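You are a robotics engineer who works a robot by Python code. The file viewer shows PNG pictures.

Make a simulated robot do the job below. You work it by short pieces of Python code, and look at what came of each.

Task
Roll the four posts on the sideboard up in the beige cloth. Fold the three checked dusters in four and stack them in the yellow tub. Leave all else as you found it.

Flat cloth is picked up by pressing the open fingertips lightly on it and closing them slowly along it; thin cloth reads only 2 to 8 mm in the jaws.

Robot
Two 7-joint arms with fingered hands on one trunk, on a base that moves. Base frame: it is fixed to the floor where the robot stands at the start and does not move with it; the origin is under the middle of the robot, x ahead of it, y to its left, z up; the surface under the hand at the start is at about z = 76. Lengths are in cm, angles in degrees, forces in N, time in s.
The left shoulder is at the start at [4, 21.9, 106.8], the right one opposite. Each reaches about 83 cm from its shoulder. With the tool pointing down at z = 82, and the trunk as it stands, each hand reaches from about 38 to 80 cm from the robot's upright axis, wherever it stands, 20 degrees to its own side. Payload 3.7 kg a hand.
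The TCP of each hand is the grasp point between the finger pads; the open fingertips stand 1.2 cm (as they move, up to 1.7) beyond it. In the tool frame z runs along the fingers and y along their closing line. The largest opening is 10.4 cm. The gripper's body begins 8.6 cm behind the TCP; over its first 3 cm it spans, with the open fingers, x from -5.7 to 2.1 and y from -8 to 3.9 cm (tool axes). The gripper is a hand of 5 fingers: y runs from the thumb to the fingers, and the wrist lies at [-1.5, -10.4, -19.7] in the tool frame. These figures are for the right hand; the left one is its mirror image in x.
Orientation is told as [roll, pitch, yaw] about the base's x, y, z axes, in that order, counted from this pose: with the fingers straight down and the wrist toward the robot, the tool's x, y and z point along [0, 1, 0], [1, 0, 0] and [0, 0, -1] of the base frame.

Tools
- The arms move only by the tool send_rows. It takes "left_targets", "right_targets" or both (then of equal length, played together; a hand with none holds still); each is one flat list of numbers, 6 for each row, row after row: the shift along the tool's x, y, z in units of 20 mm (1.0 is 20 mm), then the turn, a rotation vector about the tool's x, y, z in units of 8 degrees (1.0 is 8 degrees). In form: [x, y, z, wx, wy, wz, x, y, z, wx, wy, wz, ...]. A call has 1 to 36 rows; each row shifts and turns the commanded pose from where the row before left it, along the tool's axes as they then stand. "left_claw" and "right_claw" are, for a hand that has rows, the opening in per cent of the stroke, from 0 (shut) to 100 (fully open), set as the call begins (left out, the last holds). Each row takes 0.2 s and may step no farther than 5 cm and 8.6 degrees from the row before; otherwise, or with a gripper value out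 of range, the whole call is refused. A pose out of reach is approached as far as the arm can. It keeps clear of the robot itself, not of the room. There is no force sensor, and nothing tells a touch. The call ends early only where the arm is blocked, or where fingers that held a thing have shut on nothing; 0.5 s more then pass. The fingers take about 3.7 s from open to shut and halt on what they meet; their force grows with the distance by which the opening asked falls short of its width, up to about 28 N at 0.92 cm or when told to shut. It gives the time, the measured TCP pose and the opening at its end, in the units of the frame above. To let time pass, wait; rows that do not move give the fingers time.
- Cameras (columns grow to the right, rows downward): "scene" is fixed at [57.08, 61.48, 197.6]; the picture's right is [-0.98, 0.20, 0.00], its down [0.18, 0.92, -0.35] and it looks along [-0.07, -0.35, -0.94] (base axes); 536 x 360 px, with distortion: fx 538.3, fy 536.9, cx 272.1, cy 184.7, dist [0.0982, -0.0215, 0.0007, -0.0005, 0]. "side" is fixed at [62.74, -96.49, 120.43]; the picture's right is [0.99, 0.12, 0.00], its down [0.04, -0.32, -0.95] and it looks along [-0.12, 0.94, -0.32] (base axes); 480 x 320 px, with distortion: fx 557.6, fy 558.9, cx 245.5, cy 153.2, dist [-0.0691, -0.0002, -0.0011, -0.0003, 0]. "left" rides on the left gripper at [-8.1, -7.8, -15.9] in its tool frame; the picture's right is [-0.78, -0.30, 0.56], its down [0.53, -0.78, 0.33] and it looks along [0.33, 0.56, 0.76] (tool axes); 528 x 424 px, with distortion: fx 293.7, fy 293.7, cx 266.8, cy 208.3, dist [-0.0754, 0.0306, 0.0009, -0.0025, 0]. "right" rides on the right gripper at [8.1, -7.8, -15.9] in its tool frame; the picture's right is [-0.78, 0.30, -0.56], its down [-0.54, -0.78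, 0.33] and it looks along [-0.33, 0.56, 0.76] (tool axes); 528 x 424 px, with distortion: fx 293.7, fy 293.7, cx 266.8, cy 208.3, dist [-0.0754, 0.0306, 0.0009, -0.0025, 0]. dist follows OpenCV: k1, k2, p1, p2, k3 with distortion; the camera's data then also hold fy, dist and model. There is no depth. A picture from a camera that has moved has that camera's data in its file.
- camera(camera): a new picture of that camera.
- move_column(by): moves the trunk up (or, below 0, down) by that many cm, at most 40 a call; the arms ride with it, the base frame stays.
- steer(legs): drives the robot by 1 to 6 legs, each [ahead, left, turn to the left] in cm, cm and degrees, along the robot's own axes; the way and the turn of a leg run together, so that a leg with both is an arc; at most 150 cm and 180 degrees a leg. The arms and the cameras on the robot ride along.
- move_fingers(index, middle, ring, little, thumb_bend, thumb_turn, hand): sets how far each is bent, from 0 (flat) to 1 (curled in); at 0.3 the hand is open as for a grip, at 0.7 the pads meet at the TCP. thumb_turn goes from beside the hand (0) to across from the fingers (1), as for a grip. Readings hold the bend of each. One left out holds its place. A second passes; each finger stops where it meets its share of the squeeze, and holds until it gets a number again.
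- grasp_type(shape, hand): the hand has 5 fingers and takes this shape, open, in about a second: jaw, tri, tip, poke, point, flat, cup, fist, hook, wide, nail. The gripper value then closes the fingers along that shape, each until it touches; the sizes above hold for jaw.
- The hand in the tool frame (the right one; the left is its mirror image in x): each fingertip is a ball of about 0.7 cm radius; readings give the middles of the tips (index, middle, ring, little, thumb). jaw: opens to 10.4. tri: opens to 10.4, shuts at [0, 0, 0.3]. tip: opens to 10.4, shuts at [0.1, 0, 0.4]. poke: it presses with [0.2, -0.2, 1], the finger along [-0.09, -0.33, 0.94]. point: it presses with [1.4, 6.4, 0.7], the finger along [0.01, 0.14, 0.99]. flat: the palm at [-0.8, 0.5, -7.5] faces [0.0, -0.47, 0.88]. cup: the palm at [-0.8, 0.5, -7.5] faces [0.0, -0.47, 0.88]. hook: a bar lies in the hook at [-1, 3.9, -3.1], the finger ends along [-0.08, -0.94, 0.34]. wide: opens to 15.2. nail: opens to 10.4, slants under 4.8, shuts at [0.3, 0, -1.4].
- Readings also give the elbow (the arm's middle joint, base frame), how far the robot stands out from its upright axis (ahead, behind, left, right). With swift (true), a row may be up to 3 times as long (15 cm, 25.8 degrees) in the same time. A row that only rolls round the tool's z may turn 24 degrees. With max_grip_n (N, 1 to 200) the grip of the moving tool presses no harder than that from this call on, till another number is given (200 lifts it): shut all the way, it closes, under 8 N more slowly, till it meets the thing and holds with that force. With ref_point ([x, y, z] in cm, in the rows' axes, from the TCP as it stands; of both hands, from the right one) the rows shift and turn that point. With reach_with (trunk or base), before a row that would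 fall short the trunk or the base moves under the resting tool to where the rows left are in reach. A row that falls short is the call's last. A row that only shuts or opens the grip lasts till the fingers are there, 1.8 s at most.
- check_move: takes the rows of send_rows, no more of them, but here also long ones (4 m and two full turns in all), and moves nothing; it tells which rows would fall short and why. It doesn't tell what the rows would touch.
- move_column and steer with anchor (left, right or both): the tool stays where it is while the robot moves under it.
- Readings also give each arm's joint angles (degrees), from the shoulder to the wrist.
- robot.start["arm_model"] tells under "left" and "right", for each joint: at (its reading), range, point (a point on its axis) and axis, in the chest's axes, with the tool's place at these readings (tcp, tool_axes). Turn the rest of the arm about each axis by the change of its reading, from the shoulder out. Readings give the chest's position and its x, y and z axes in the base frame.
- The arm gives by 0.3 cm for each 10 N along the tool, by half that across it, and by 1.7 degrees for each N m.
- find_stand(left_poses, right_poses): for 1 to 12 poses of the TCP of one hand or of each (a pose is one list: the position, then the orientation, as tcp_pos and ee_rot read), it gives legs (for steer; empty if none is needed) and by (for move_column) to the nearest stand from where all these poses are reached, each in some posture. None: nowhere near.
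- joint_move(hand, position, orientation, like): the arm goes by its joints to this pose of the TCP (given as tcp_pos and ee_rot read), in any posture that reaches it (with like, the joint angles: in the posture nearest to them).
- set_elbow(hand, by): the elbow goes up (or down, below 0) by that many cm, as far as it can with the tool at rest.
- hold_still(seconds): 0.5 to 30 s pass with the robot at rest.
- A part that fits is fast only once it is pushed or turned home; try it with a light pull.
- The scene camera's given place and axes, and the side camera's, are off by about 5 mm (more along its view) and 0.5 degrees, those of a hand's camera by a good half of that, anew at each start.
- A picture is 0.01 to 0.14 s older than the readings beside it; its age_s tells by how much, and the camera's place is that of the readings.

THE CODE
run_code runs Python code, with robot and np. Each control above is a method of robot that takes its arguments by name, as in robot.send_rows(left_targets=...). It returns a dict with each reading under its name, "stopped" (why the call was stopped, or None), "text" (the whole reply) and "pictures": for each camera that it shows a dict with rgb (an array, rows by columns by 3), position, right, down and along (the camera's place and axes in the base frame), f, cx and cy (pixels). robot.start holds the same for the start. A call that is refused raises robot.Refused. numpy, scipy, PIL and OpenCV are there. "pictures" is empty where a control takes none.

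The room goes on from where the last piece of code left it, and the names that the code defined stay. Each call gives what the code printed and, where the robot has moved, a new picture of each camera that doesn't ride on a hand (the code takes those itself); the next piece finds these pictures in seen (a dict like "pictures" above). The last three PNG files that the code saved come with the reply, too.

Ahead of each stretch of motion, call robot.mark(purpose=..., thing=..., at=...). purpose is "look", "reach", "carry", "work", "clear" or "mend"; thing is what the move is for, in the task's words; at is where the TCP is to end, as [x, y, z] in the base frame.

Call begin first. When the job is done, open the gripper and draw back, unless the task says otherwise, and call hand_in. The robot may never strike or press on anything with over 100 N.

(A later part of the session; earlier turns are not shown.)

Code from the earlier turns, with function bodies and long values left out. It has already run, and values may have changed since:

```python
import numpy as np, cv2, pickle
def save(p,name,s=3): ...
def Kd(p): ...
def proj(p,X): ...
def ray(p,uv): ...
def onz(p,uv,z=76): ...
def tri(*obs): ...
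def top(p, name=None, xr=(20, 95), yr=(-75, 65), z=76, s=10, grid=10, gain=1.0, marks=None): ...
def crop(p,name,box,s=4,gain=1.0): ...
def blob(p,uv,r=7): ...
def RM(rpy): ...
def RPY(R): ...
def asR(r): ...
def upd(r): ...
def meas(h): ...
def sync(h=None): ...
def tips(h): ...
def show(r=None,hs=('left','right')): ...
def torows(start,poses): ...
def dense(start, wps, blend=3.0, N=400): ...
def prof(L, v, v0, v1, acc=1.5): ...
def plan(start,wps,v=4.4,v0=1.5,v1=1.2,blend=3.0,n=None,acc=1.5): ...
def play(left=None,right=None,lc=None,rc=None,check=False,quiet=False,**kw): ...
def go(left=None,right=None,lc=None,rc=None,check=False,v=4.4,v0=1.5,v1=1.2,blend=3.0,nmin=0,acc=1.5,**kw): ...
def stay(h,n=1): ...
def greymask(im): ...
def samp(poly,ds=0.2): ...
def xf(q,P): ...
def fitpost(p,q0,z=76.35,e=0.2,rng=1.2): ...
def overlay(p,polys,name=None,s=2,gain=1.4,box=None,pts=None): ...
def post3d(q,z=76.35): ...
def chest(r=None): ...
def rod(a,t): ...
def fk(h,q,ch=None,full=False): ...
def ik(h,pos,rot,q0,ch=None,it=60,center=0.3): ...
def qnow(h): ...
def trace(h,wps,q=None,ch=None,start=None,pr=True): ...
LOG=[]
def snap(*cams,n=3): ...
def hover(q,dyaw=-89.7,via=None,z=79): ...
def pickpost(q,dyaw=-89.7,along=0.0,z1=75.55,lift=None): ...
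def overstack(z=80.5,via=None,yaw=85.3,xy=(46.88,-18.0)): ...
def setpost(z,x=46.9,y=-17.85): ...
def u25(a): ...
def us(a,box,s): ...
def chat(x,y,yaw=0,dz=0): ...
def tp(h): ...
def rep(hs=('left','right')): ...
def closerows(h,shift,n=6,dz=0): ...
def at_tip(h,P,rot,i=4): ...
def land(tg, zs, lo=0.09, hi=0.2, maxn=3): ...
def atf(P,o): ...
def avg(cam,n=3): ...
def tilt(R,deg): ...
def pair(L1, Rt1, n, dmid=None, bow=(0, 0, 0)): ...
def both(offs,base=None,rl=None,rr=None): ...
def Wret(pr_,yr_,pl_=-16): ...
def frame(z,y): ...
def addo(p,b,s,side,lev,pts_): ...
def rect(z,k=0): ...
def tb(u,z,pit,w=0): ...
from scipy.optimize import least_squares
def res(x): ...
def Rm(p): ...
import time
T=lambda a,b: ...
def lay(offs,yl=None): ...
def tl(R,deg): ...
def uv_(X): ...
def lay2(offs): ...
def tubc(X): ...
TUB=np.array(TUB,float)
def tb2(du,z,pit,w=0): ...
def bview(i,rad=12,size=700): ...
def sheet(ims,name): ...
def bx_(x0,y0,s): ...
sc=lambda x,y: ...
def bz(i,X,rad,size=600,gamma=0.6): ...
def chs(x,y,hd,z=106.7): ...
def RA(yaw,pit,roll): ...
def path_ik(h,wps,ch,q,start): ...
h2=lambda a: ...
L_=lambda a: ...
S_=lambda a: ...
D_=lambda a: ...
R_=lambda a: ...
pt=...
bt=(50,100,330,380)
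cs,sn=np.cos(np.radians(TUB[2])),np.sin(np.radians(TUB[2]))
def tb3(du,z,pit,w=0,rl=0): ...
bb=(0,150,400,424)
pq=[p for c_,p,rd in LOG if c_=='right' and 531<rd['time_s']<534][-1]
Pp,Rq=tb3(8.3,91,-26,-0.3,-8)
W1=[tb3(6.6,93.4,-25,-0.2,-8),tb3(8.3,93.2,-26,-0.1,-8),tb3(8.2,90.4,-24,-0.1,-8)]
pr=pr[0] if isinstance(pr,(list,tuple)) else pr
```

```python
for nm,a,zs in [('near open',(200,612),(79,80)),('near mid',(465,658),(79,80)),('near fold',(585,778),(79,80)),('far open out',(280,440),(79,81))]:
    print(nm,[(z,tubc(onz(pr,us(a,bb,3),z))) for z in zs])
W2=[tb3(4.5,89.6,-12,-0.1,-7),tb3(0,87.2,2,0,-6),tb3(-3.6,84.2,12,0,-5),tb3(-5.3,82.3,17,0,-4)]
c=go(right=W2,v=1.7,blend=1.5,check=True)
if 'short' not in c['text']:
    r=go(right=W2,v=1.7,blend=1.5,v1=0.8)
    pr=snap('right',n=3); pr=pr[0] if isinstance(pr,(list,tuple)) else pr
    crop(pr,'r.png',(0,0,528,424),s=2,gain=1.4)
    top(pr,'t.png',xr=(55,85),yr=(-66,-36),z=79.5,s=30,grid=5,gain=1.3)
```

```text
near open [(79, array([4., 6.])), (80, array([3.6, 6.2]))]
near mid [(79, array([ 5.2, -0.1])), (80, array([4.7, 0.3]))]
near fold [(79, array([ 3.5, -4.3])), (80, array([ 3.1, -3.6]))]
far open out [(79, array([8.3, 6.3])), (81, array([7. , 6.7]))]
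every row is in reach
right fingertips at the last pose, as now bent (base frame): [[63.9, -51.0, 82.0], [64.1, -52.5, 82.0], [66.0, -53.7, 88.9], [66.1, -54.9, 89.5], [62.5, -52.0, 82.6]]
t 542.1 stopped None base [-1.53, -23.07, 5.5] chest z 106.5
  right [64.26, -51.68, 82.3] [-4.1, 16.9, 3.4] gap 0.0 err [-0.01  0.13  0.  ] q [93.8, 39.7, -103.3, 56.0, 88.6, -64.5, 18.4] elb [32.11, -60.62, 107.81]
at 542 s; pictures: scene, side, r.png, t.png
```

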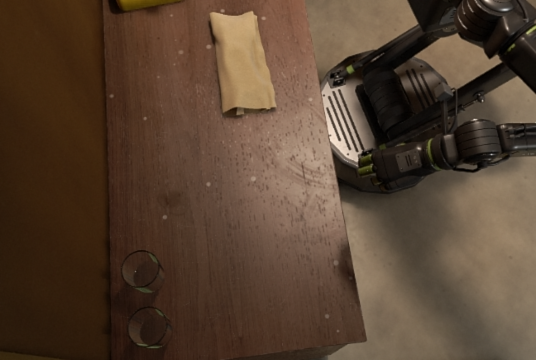

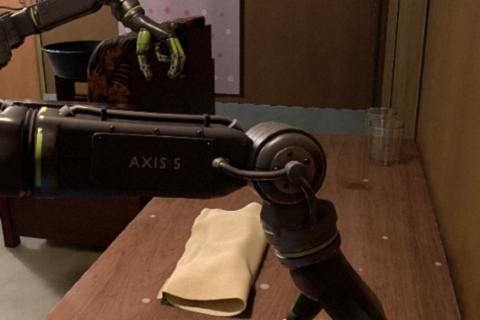

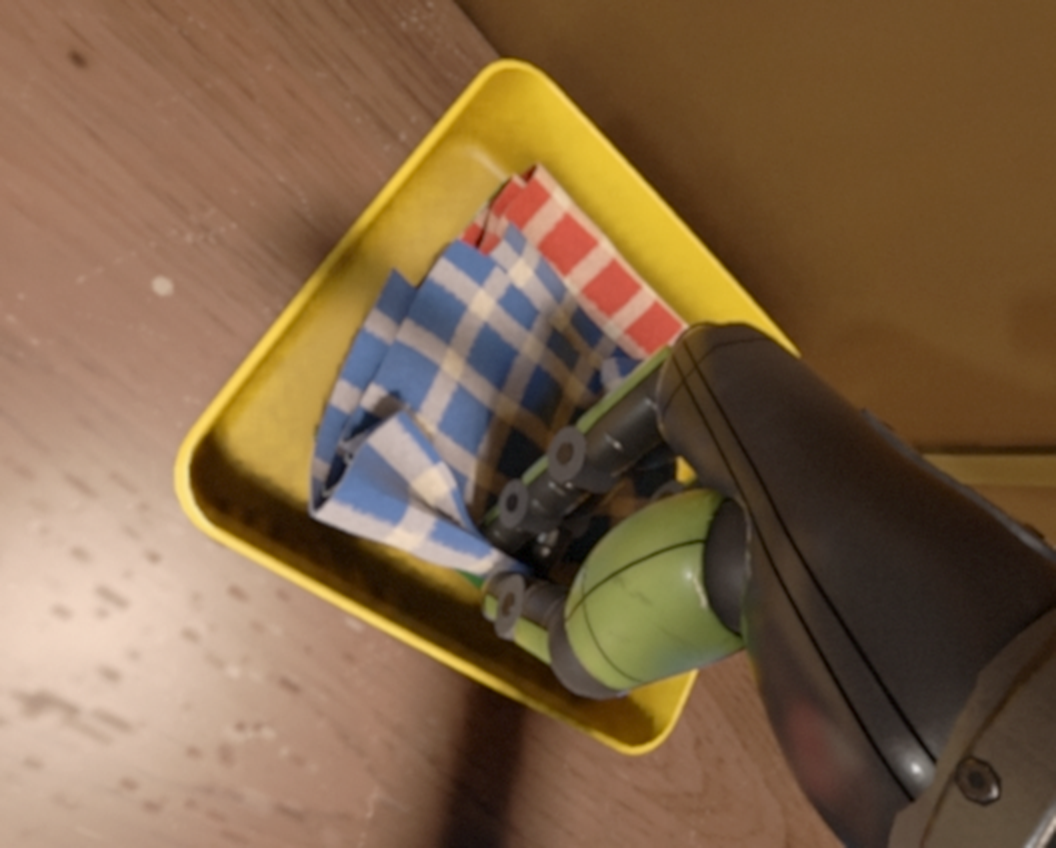

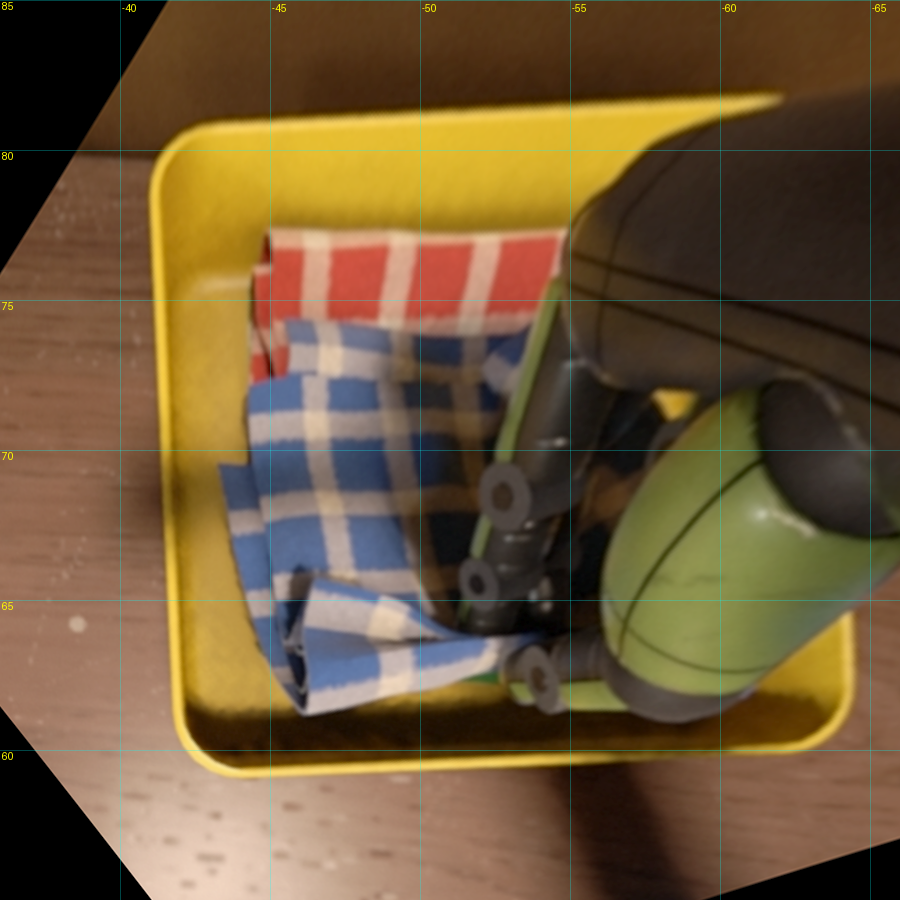

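```python
print('red loop',tri((pr,h2((540,166))),([p for c_,p,rd in LOG if c_=='right' and 535<rd['time_s']<537][-1],us((312,368),bb,3))))
W1=[tb3(-4.4,87,14,0,-6),tb3(-4.2,92.3,12,0,-8),tb3(-5.6,92.6,14,-0.2,-8)]
robot.mark(purpose='mend',thing='blue checked duster, lay it squarely in the tub',at=[float(x) for x in tb3(3,82,-15)[0].round(1)])
r=go(right=W1,v=2.0,blend=1.2)
time.sleep(1)
pr,pd=snap('right','side',n=2)
crop(pr,'r.png',(40,100,400,424),s=3,gain=1.4)
crop(pd,'d.png',(240,200,420,320),s=5,gain=1.6)
```

```text
red loop (array([ 75.73, -44.81,  81.4 ]), [0.01, 0.01])
t 543.9 stopped None base [-1.53, -23.07, 5.5] chest z 106.75
  right [63.95, -52.01, 92.57] [-8.1, 14.0, 3.2] gap 0.0 err [-0.03  0.02 -0.03] q [104.2, 41.1, -102.2, 60.9, 85.8, -73.6, 19.4] elb [30.99, -61.31, 112.61]
at 545 s; pictures: scene, side, r.png, d.png
```

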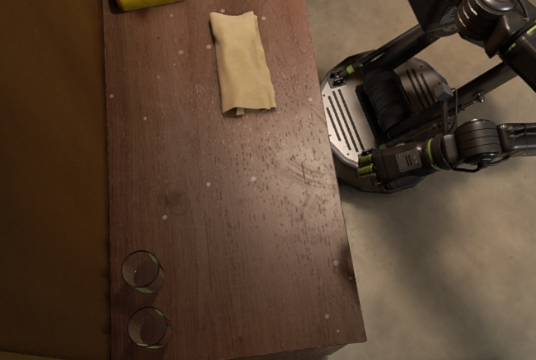

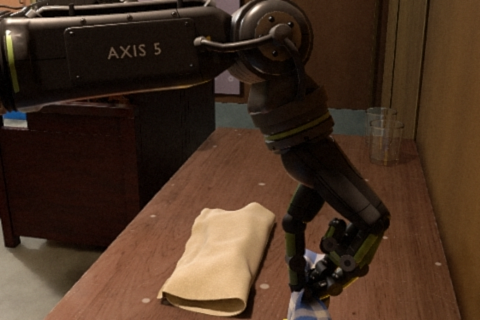

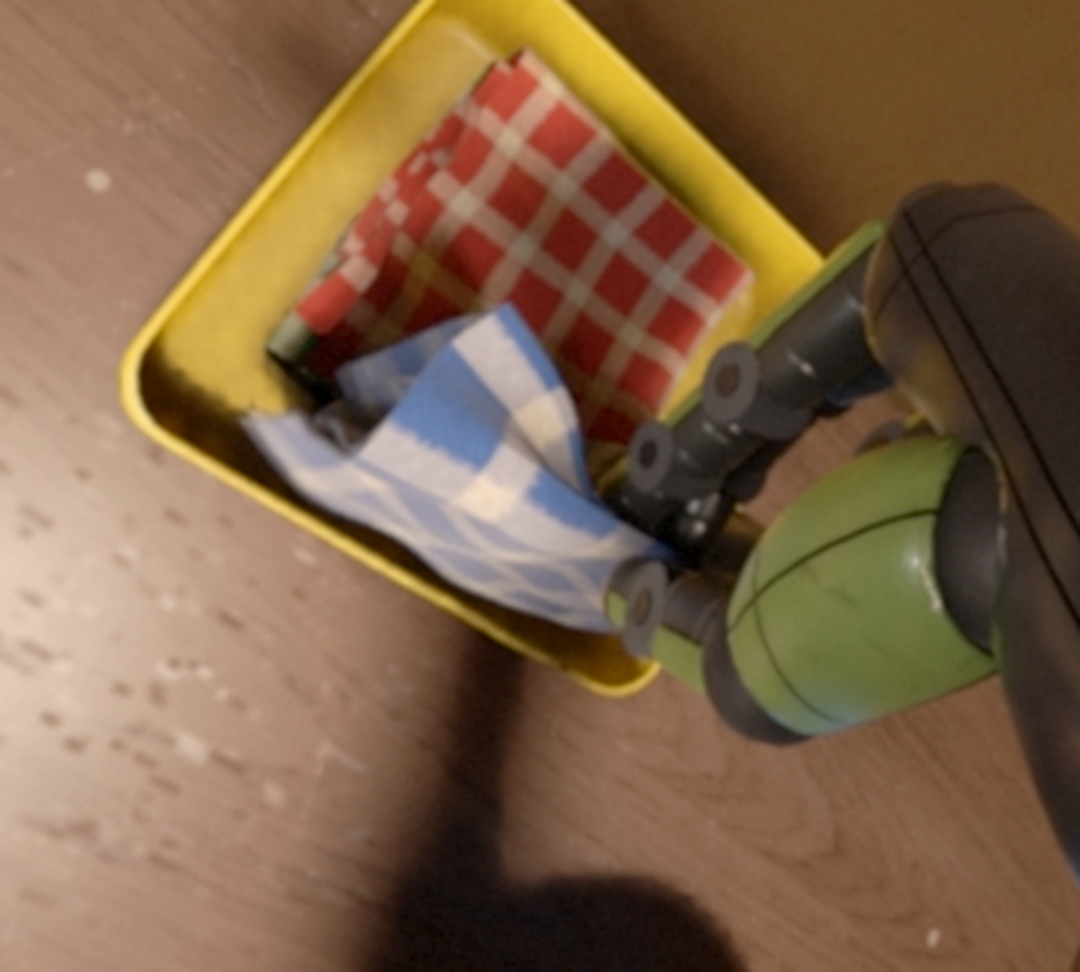

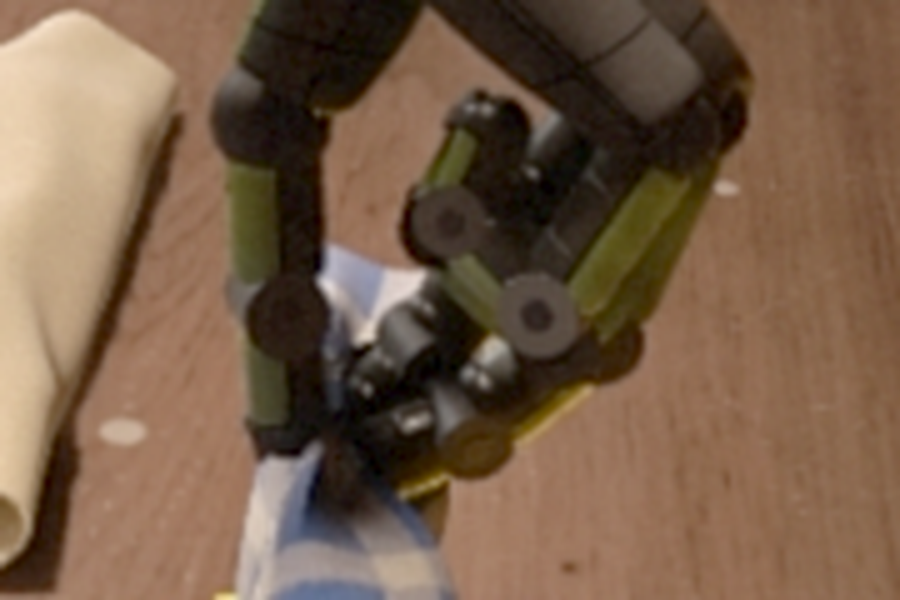

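```python
W2=[tb3(-5.8,89.8,13,-0.2,-8),tb3(-2.0,88.0,3,-0.2,-7),tb3(1.2,85.3,-7,-0.2,-6),tb3(3.0,83.0,-15,-0.2,-5)]
r=go(right=W2,v=1.6,blend=1.2,v1=0.8)
pr=snap('right',n=3); pr=pr[0] if isinstance(pr,(list,tuple)) else pr
crop(pr,'r.png',(0,100,450,424),s=2.5,gain=1.4)
top(pr,'t.png',xr=(55,85),yr=(-66,-36),z=78.5,s=30,grid=5,gain=1.3)
```

```text
t 548.3 stopped None base [-1.53, -23.07, 5.5] chest z 106.71
  right [72.56, -51.48, 83.05] [-5.0, -15.1, 3.4] gap 0.0 err [-0.    0.04  0.05] q [89.4, 44.3, -103.9, 65.1, 55.8, -34.5, 46.0] elb [30.7, -62.8, 105.98]
at 548 s; pictures: scene, side, r.png, t.png
```

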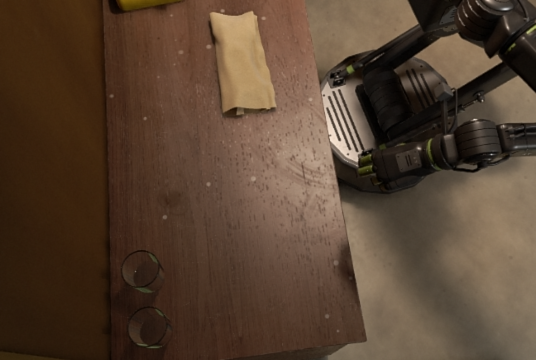

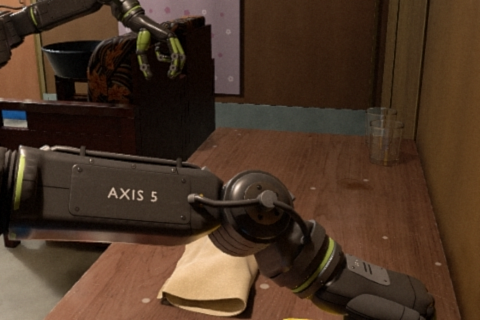

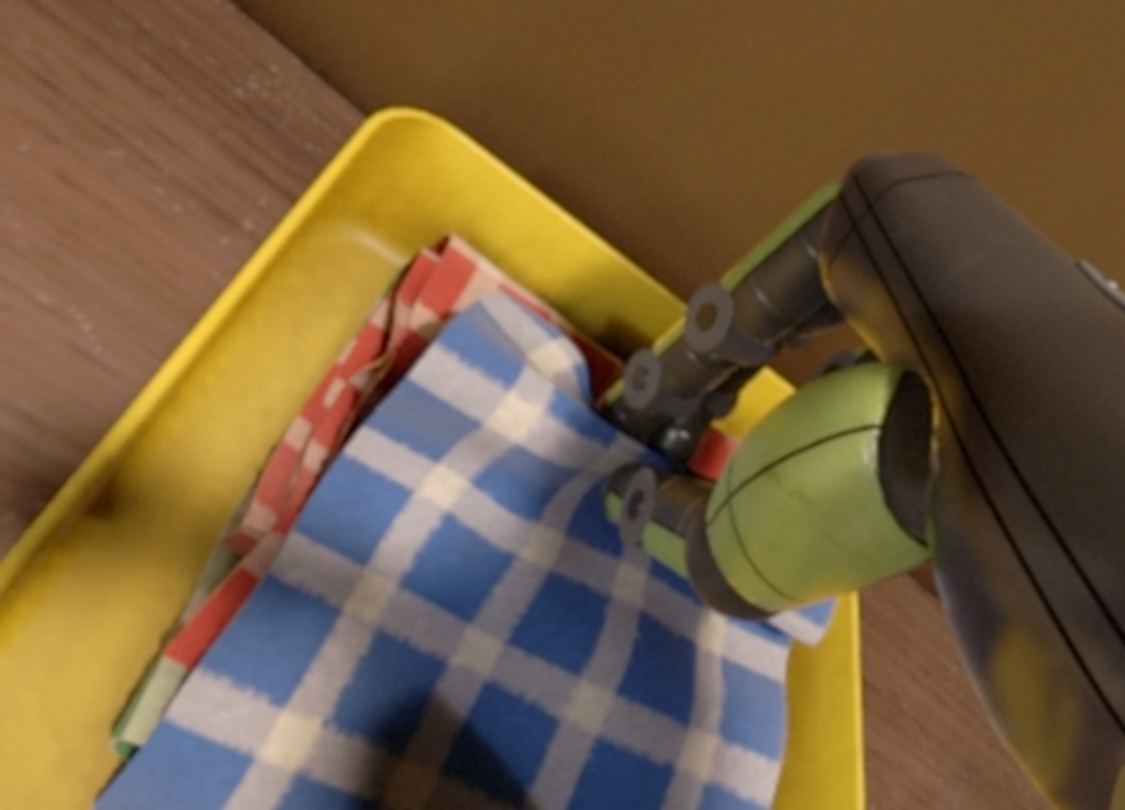

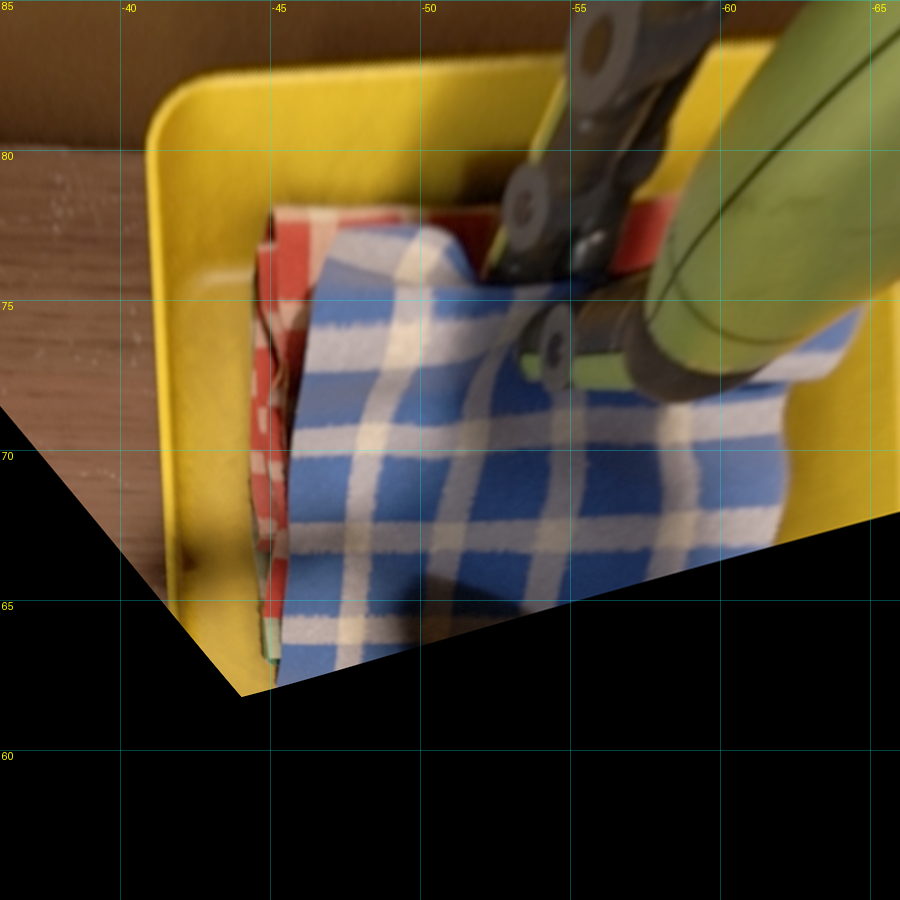

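```python
b5=(0,100,450,424)
Gd={(1,1):(515,412),(2,1):(443,488),(2,2):(540,550),(2,3):(628,590),(2,4):(710,640),(3,1):(365,597),(3,2):(475,655),(3,3):(585,712),(3,4):(700,760),(4,1):(293,740),(4,2):(415,788)}
def shape(p,Gd,box,s,z0=80):
    ks=list(Gd); cam=np.array(p['position']); ds=[onz(p,us(Gd[k],box,s),z0)-cam for k in ks]
    def f(t):
        X={k:cam+d*ti for k,d,ti in zip(ks,ds,t)}; r=[]
        for (i,j) in ks:
            for (a,b,L) in [(1,0,2.92),(0,1,2.92),(1,1,4.12),(1,-1,4.12)]:
                if (i+a,j+b) in X: r.append(np.linalg.norm(X[i,j]-X[i+a,j+b])-L)
            for (a,b) in [(1,0),(0,1)]:
                if (i+a,j+b) in X and (i-a,j-b) in X: r.append(0.1*(X[i+a,j+b][2]+X[i-a,j-b][2]-2*X[i,j][2]))
        return r
    s_=least_squares(f,np.ones(len(ks)))
    for k,d,ti in zip(ks,ds,s_.x): X=cam+d*ti; print(k,tubc(X),X[2].round(1))
    print('rms',np.sqrt(np.mean(s_.fun**2)).round(2))
shape(pr,Gd,b5,2.5)
```

```text
(1, 1) [3.3 2.4] 79.8
(2, 1) [0.5 3.3] 79.3
(2, 2) [-0.5  1. ] 80.7
(2, 3) [-0.3 -1.9] 80.6
(2, 4) [-0.6 -4.8] 80.8
(3, 1) [-2.2  3.8] 78.3
(3, 2) [-2.6  0.9] 78.7
(3, 3) [-3.2 -1.9] 79.7
(3, 4) [-3.6 -4.5] 81.1
(4, 1) [-5.2  3.9] 77.9
(4, 2) [-5.4  1. ] 78.0
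rms 0.08
at 548 s; pictures: none, as the robot has not moved
```

```python
robot.mark(purpose='clear',thing='blue checked duster',at=[float(x) for x in tb3(-6,96,-3)[0].round(1)])
r=play(None,stay('right',7),rc=36)
r=go(right=[tb3(3.2,85.5,-15,-0.2,-5),tb3(1,91,-9,0,-3),tb3(-6,96.5,-2,0,0)],v=3,v0=0.9,blend=2)
pr=snap('right',n=4); pr=pr[0] if isinstance(pr,(list,tuple)) else pr
b6=(50,100,330,380)
crop(pr,'r.png',b6,s=4,gain=1.3)
top(pr,'t.png',xr=(55,85),yr=(-66,-36),z=79.5,s=30,grid=5,gain=1.3)
```

```text
t 550.6 stopped None base [-1.53, -23.07, 5.5] chest z 106.71
  right [72.55, -51.49, 83.07] [-5.0, -15.1, 3.3] gap 3.84 err [-0.01  0.03  0.07] q [89.4, 44.3, -103.9, 65.2, 55.7, -34.5, 46.1] elb [30.7, -62.8, 105.98]
t 553.2 stopped None base [-1.53, -23.07, 5.5] chest z 106.76
  right [63.54, -51.75, 96.5] [-0.3, -2.0, 3.4] gap 3.84 err [-0.03  0.1   0.  ] q [106.9, 54.1, -99.1, 79.5, 79.6, -62.0, 30.8] elb [26.4, -67.01, 112.41]
at 553 s; pictures: scene, side, r.png, t.png
```

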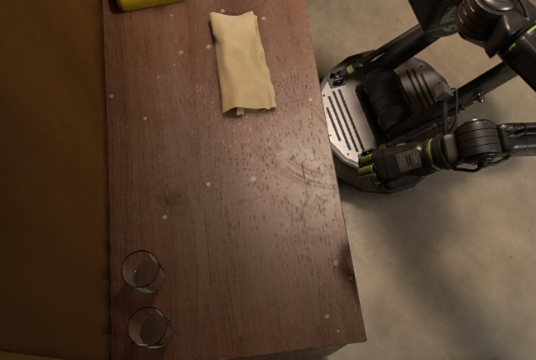

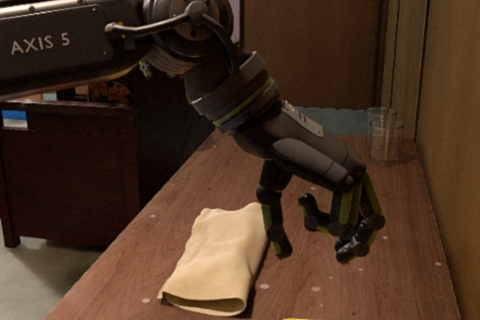

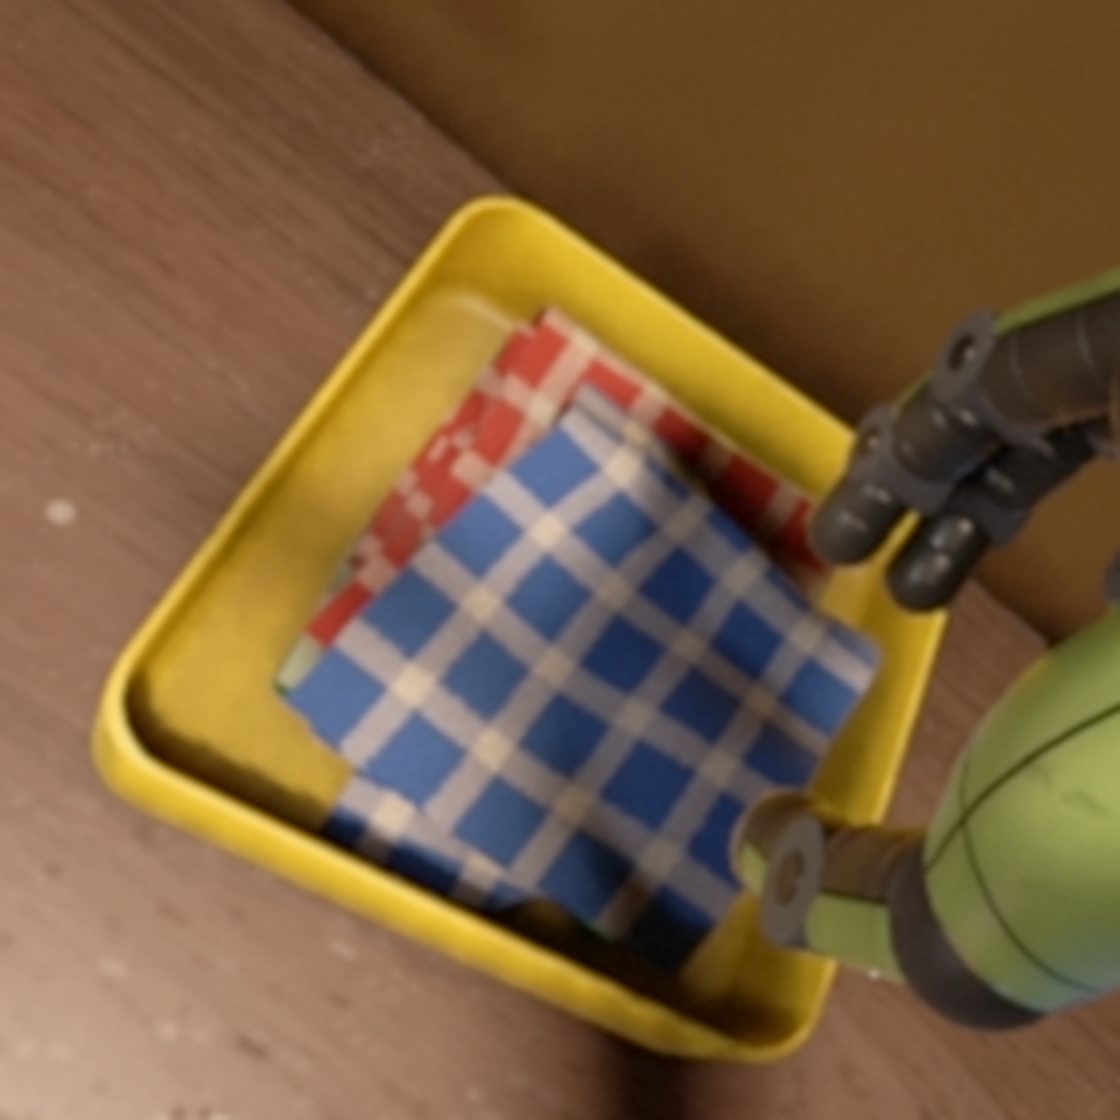

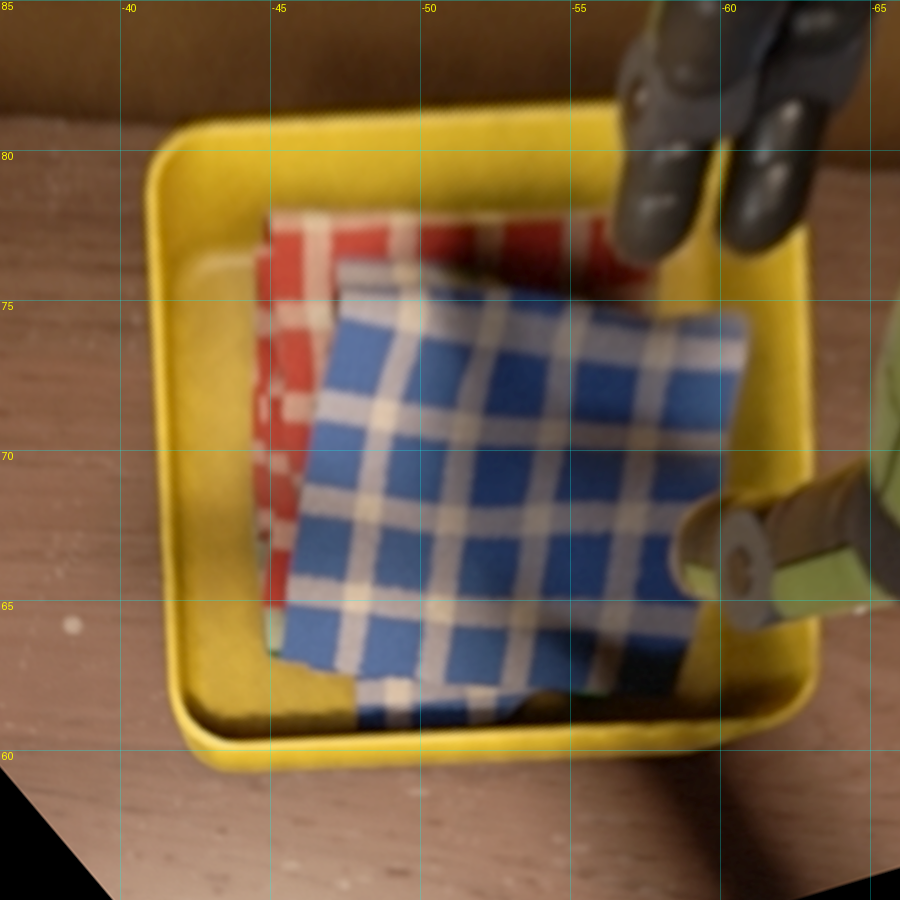

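```python
Gd={(1,1):(622,465),(1,2):(688,522),(1,3):(740,577),(1,4):(806,638),
(2,1):(546,531),(2,2):(613,594),(2,3):(681,645),(2,4):(760,697),
(3,1):(481,603),(3,2):(554,661),(3,3):(633,716),(3,4):(718,767),
(4,1):(412,686),(4,2):(495,750),(4,3):(572,805),(4,4):(660,857)}
shape(pr,Gd,b6,4)
print('red, from the earlier picture')
Gr={(1,1):(527,427),(1,2):(603,472),(1,3):(678,525),(1,4):(748,568),(2,1):(480,505),(2,2):(565,550),(2,3):(643,598),(2,4):(720,645),(3,1):(440,590),(3,2):(522,638),(3,3):(605,682),(3,4):(687,717),(4,1):(395,680),(4,2):(483,727),(4,3):(567,775),(4,4):(657,800)}
shape(pt,Gr,bt,4)
crop(pr,'r.png',(110,260,250,370),s=8,gain=2.2)
```

```text
(1, 1) [4.5 1.7] 80.5
(1, 2) [ 3.7 -0.8] 81.2
(1, 3) [ 3.6 -3.5] 80.1
(1, 4) [ 2.9 -6.4] 80.2
(2, 1) [1.8 2.6] 79.4
(2, 2) [ 1.2 -0.2] 79.2
(2, 3) [ 0.8 -2.8] 79.4
(2, 4) [ 0.2 -5.5] 80.4
(3, 1) [-1.1  3.3] 79.2
(3, 2) [-1.6  0.6] 79.2
(3, 3) [-2.1 -2.2] 79.7
(3, 4) [-2.6 -4.9] 80.7
(4, 1) [-4.1  3.8] 78.8
(4, 2) [-4.6  0.9] 78.9
(4, 3) [-5.  -1.8] 78.8
(4, 4) [-5.4 -4.6] 79.8
rms 0.11
red, from the earlier picture
(1, 1) [5.8 4.4] 78.2
(1, 2) [6.  1.6] 78.0
(1, 3) [ 5.9 -1.4] 77.8
(1, 4) [ 6.  -4.3] 77.6
(2, 1) [2.9 4.4] 77.8
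(2, 2) [3.1 1.5] 77.7
(2, 3) [ 3.1 -1.4] 77.5
(2, 4) [ 3.1 -4.4] 77.5
(3, 1) [-0.   4.2] 77.7
(3, 2) [0.1 1.4] 77.2
(3, 3) [ 0.2 -1.5] 77.1
(3, 4) [ 0.2 -4.2] 77.8
(4, 1) [-2.9  4.1] 77.8
(4, 2) [-2.8  1.2] 77.2
(4, 3) [-2.8 -1.7] 76.9
(4, 4) [-2.7 -4.1] 78.3
rms 0.07
at 553 s; pictures: r.png
```

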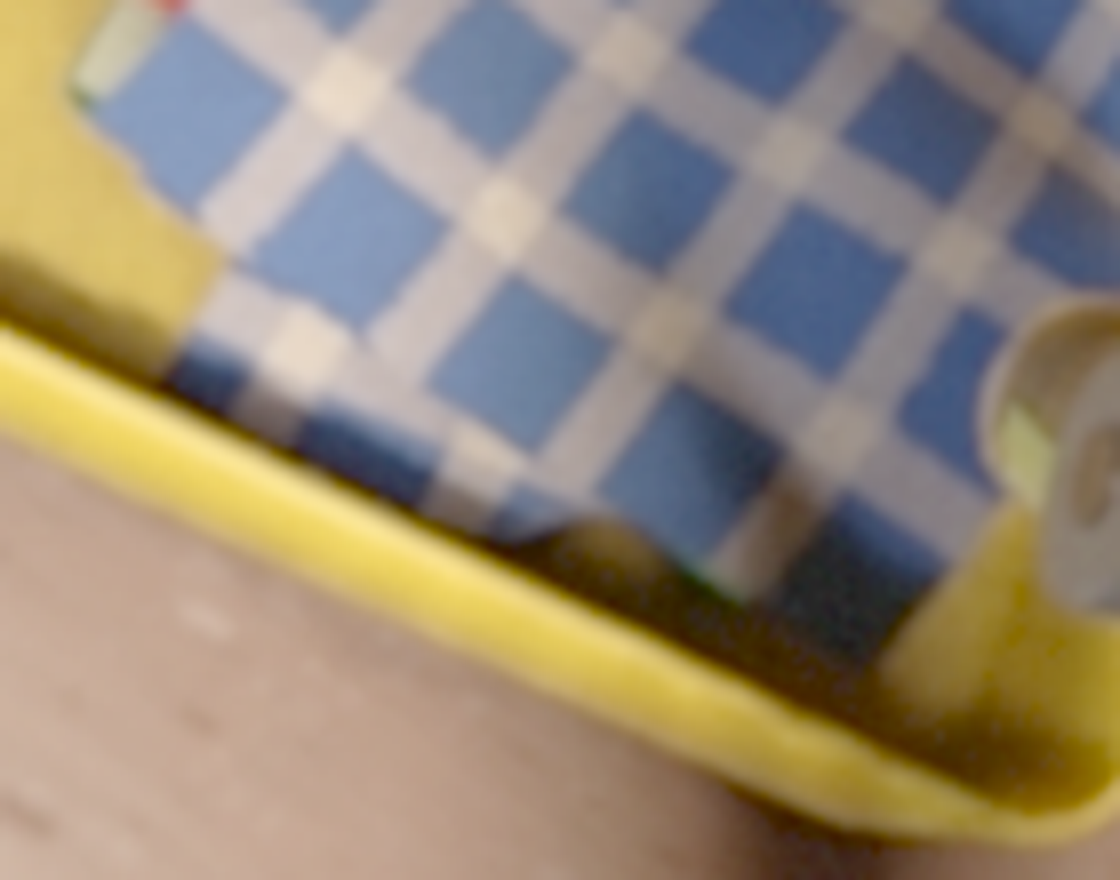

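```python
for nm,a in [('left end',(588,388)),('left sil',(650,440)),('mid sil',(720,510)),('right sil',(810,605)),('right end',(882,655)),('red far L',(553,308)),('red far M',(700,425)),('red far R',(810,500))]:
    print(nm,[(z,tubc(onz(pr,us(a,b6,4),z))) for z in (79.5,80.5,81.5)])
pA=pr
def tb4(du,w,z,pit,dy): return (np.array([TUB[0]+du*cs-w*sn,TUB[1]+du*sn+w*cs,z]),RM([0,pit,TUB[2]+dy]))
c=go(right=[tb4(2,-3.5,88,-3,-9),tb4(3.4,-2.6,79.8,-3,-9)],check=True)
```

```text
left end [(79.5, array([6.9, 3.6])), (80.5, array([6.2, 3.8])), (81.5, array([5.6, 3.9]))]
left sil [(79.5, array([6.5, 1.1])), (80.5, array([5.9, 1.3])), (81.5, array([5.2, 1.5]))]
mid sil [(79.5, array([ 5.7, -2.1])), (80.5, array([ 5.1, -1.8])), (81.5, array([ 4.4, -1.5]))]
right sil [(79.5, array([ 4.4, -6.4])), (80.5, array([ 3.8, -6. ])), (81.5, array([ 3.3, -5.5]))]
right end [(79.5, array([ 4.2, -9.7])), (80.5, array([ 3.7, -9.1])), (81.5, array([ 3.1, -8.6]))]
red far L [(79.5, array([8.7, 5.9])), (80.5, array([8., 6.])), (81.5, array([7.3, 6.1]))]
red far M [(79.5, array([ 8.1, -0.3])), (80.5, array([7.4, 0. ])), (81.5, array([6.7, 0.3]))]
red far R [(79.5, array([ 8., -5.])), (80.5, array([ 7.4, -4.6])), (81.5, array([ 6.7, -4.2]))]
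every row is in reach
right fingertips at the last pose, as now bent (base frame): [[75.8, -53.3, 79.5], [75.6, -54.9, 79.5], [71.8, -56.3, 85.3], [71.6, -57.5, 85.9], [70.4, -53.6, 79.3]]
at 553 s; pictures: scene, side
```

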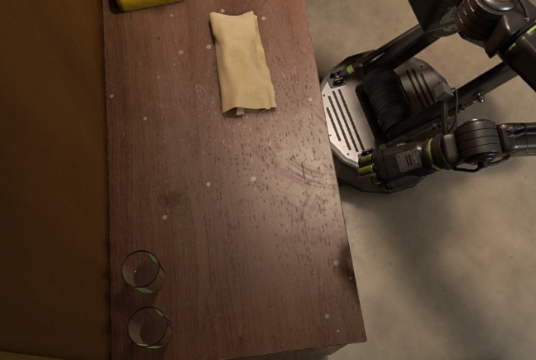

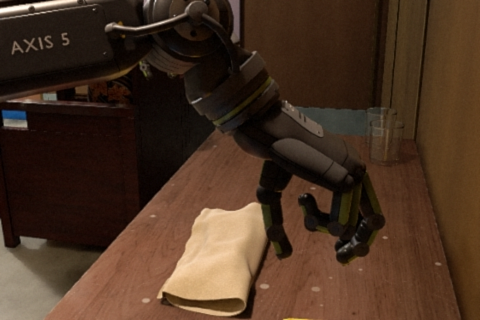

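```python
show()
```

```text
t 553.2 stopped None base [-1.53, -23.07, 5.5] chest z 106.76
  left [28.3, 24.34, 97.2] [-14.9, -5.1, 4.0] gap 3.7 err [-0.05  0.07 -0.03] q [99.5, 111.5, -79.9, 117.3, 105.1, -65.0, 8.7] elb [-12.01, 28.39, 105.49]
  right [63.54, -51.75, 96.5] [-0.3, -2.0, 3.4] gap 3.84 err [-0.03  0.1   0.  ] q [106.9, 54.1, -99.1, 79.5, 79.6, -62.0, 30.8] elb [26.4, -67.01, 112.41]
at 553 s; pictures: none, as the robot has not moved
```

```python
ps,pd,pr=snap('scene','side','right',n=4)
crop(pr,'/tmp/a.png',(0,0,528,424),2,1.3)
uvc=proj(ps,np.array([69.5,-51.5,80.]));print(uvc)
crop(ps,'/tmp/b.png',(int(uvc[0]-50),int(uvc[1]-50),int(uvc[0]+50),int(uvc[1]+50)),9,1.2)
uvd=proj(pd,np.array([69.5,-51.5,80.]));print(uvd)
crop(pd,'/tmp/c.png',(0,0,480,320),2,1.2)
```

```text
[144.75335996 -35.24297996]
[369.19559894 396.17447467]
at 553 s; pictures: a.png, b.png, c.png
```

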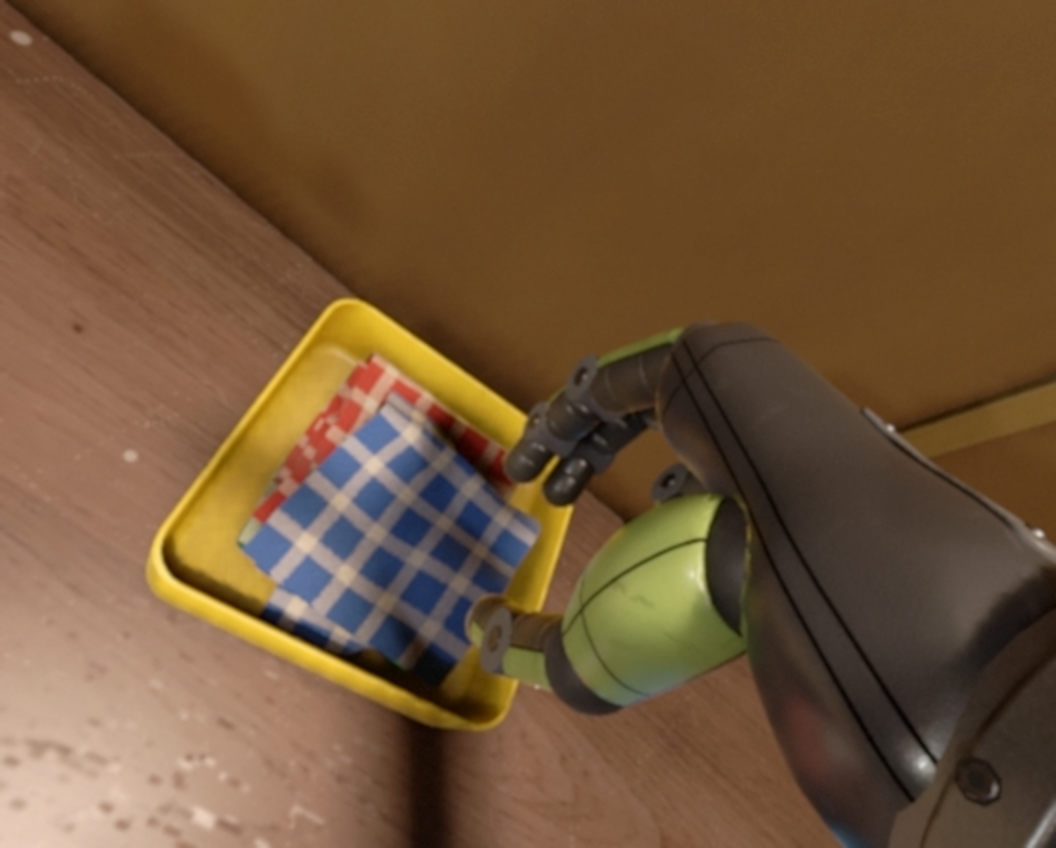

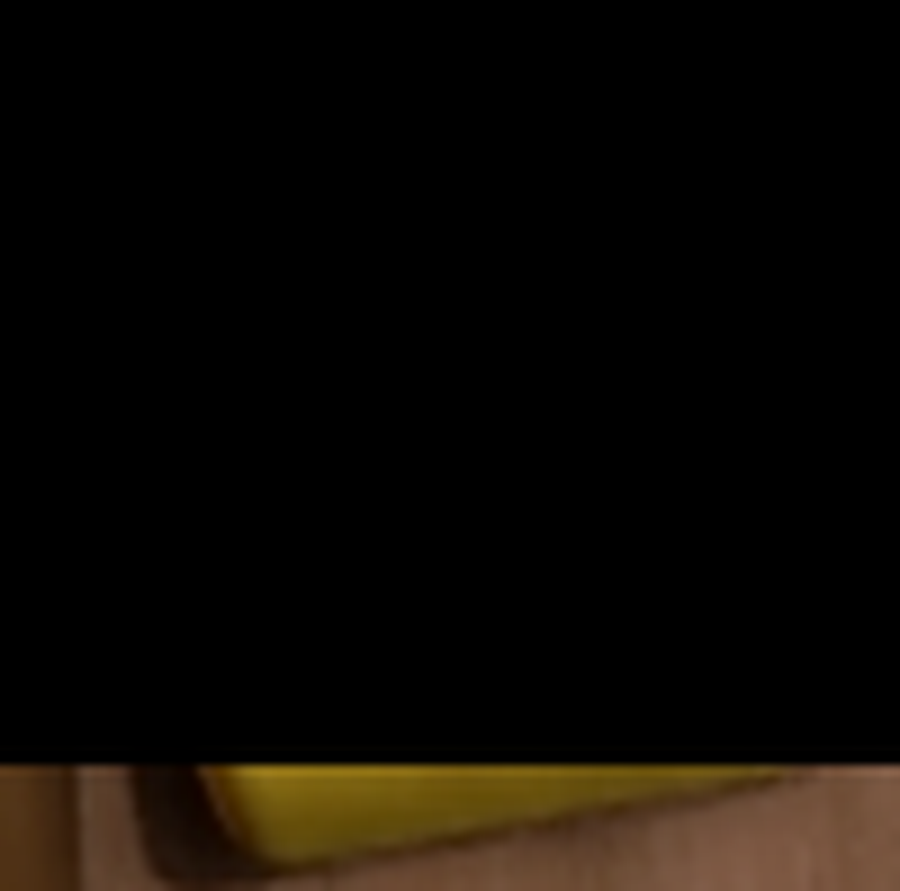

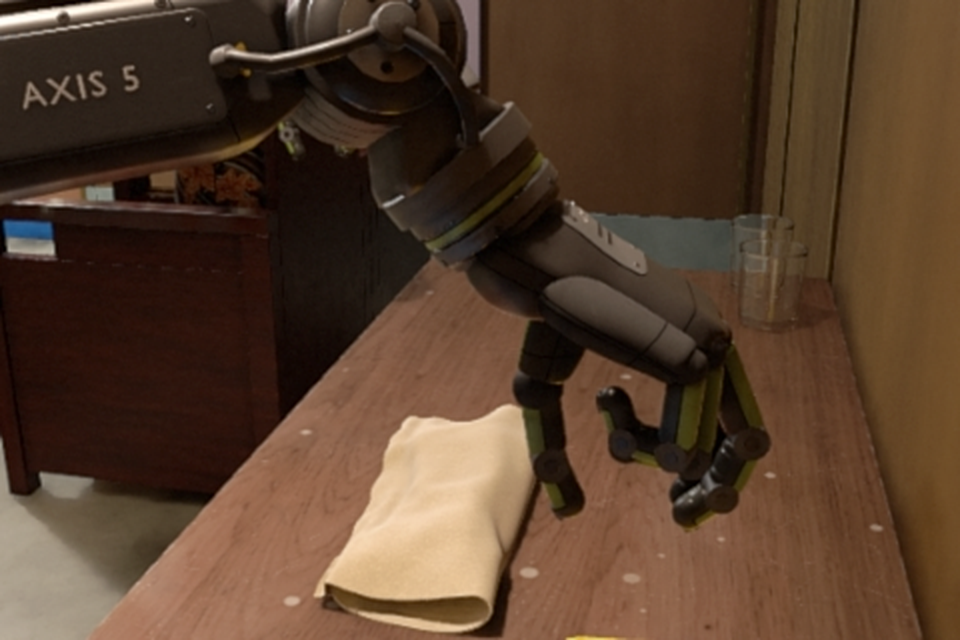

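```python
crop(pr,'/tmp/a.png',(90,160,300,370),5,1.3)
I=top(pr,'/tmp/b.png',xr=(57,83),yr=(-64,-38),z=79.5,s=36,grid=2,gain=1.3)
print(tips('right'))
```

```text
[[ 66.14386953 -50.69572023  96.20801086]
 [ 66.17419318 -52.39684045  96.22445738]
 [ 62.83004854 -54.20723203 102.0562649 ]
 [ 62.71635039 -55.53299187 102.68684684]
 [ 60.86042783 -51.83036726  96.15585745]]
at 553 s; pictures: a.png, b.png
```

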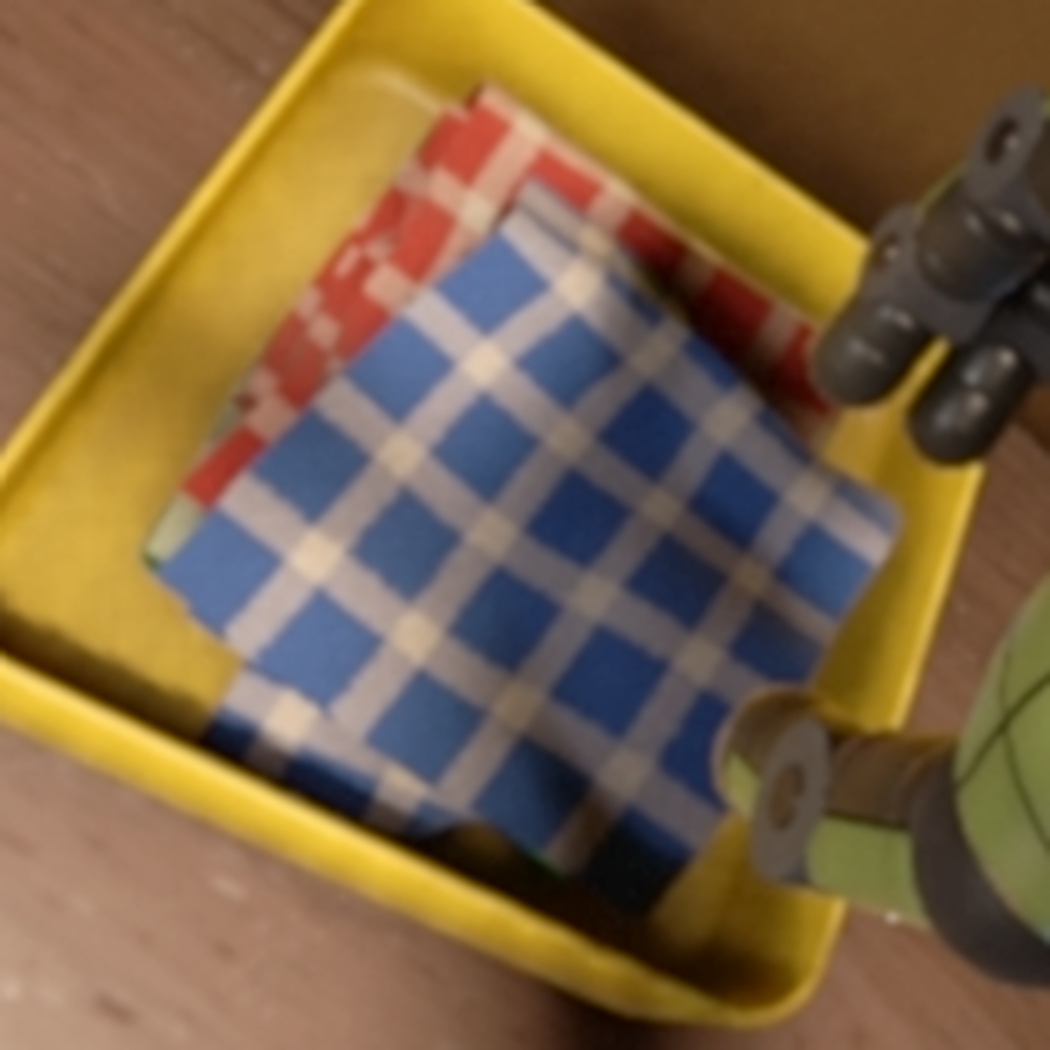

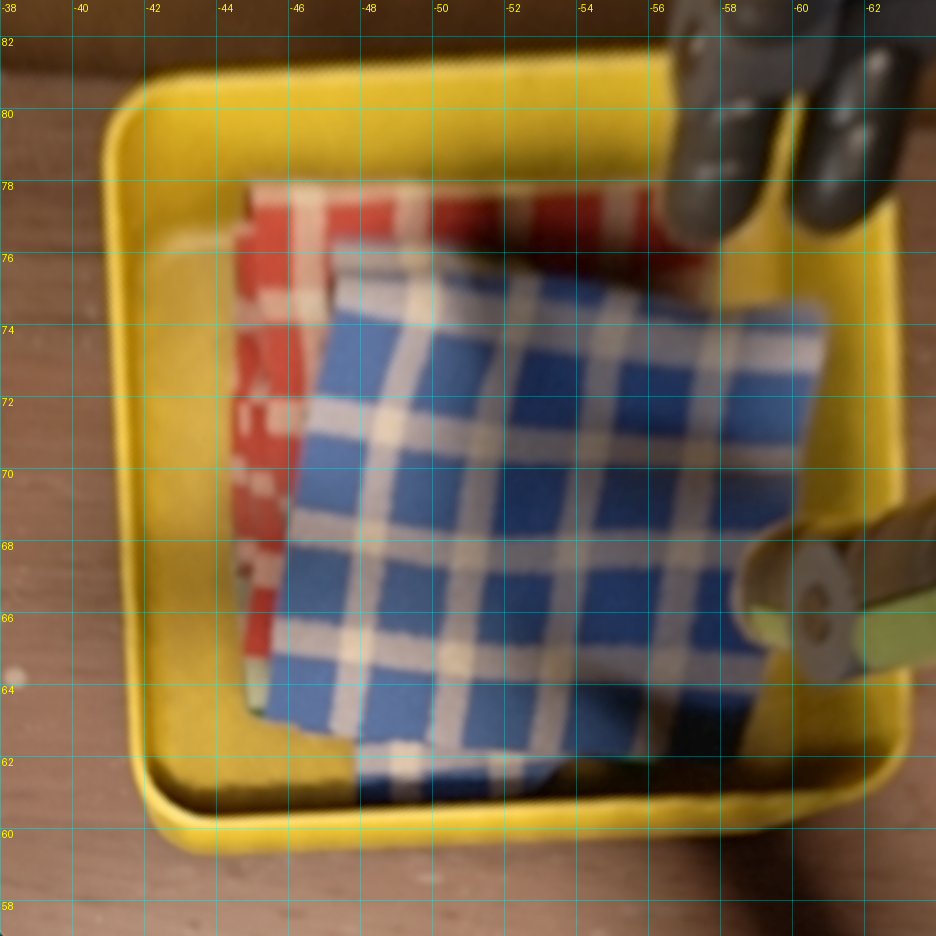

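```python
W=[tb4(2,-3.3,88,-3,-9), tb4(3.4,-2.6,81.6,-3,-9)]
robot.mark(purpose="mend",thing="blue checked duster",at=[float(a) for a in tb4(3.4,-2.6,79.8,-3,-9)[0]])
c=go(right=W,check=True)
if 'short' not in c['text']:
    go(right=W,rc=40,v=3.0,v1=0.6)
pr=snap('right',n=4)
overlay(pr,[rect(82.2)],'/tmp/a.png',s=2,gain=1.3,pts=tips('right')[[0,1,4]])
print([tubc(t) for t in tips('right')],tips('right')[:,2])
```

```text
every row is in reach
right fingertips at the last pose, as now bent (base frame): [[75.8, -53.2, 81.3], [75.6, -54.9, 81.3], [71.9, -56.3, 87.2], [71.6, -57.4, 87.7], [70.4, -53.6, 81.2]]
t 555.3 stopped None base [-1.53, -23.07, 5.5] chest z 106.72
  right [73.11, -53.87, 81.58] [-0.3, -2.9, -5.5] gap 4.13 err [ 0.    0.03 -0.02] q [87.7, 36.5, -99.9, 44.9, 78.9, -43.8, 27.6] elb [32.91, -59.11, 105.3]
[array([ 6.2, -2.1]), array([ 6. , -3.8]), array([ 2.1, -4.8]), array([ 1.7, -6.1]), array([ 0.6, -2.1])] [81.26176196 81.38258533 87.12215862 87.74964501 81.13543103]
at 555 s; pictures: scene, side, a.png
```

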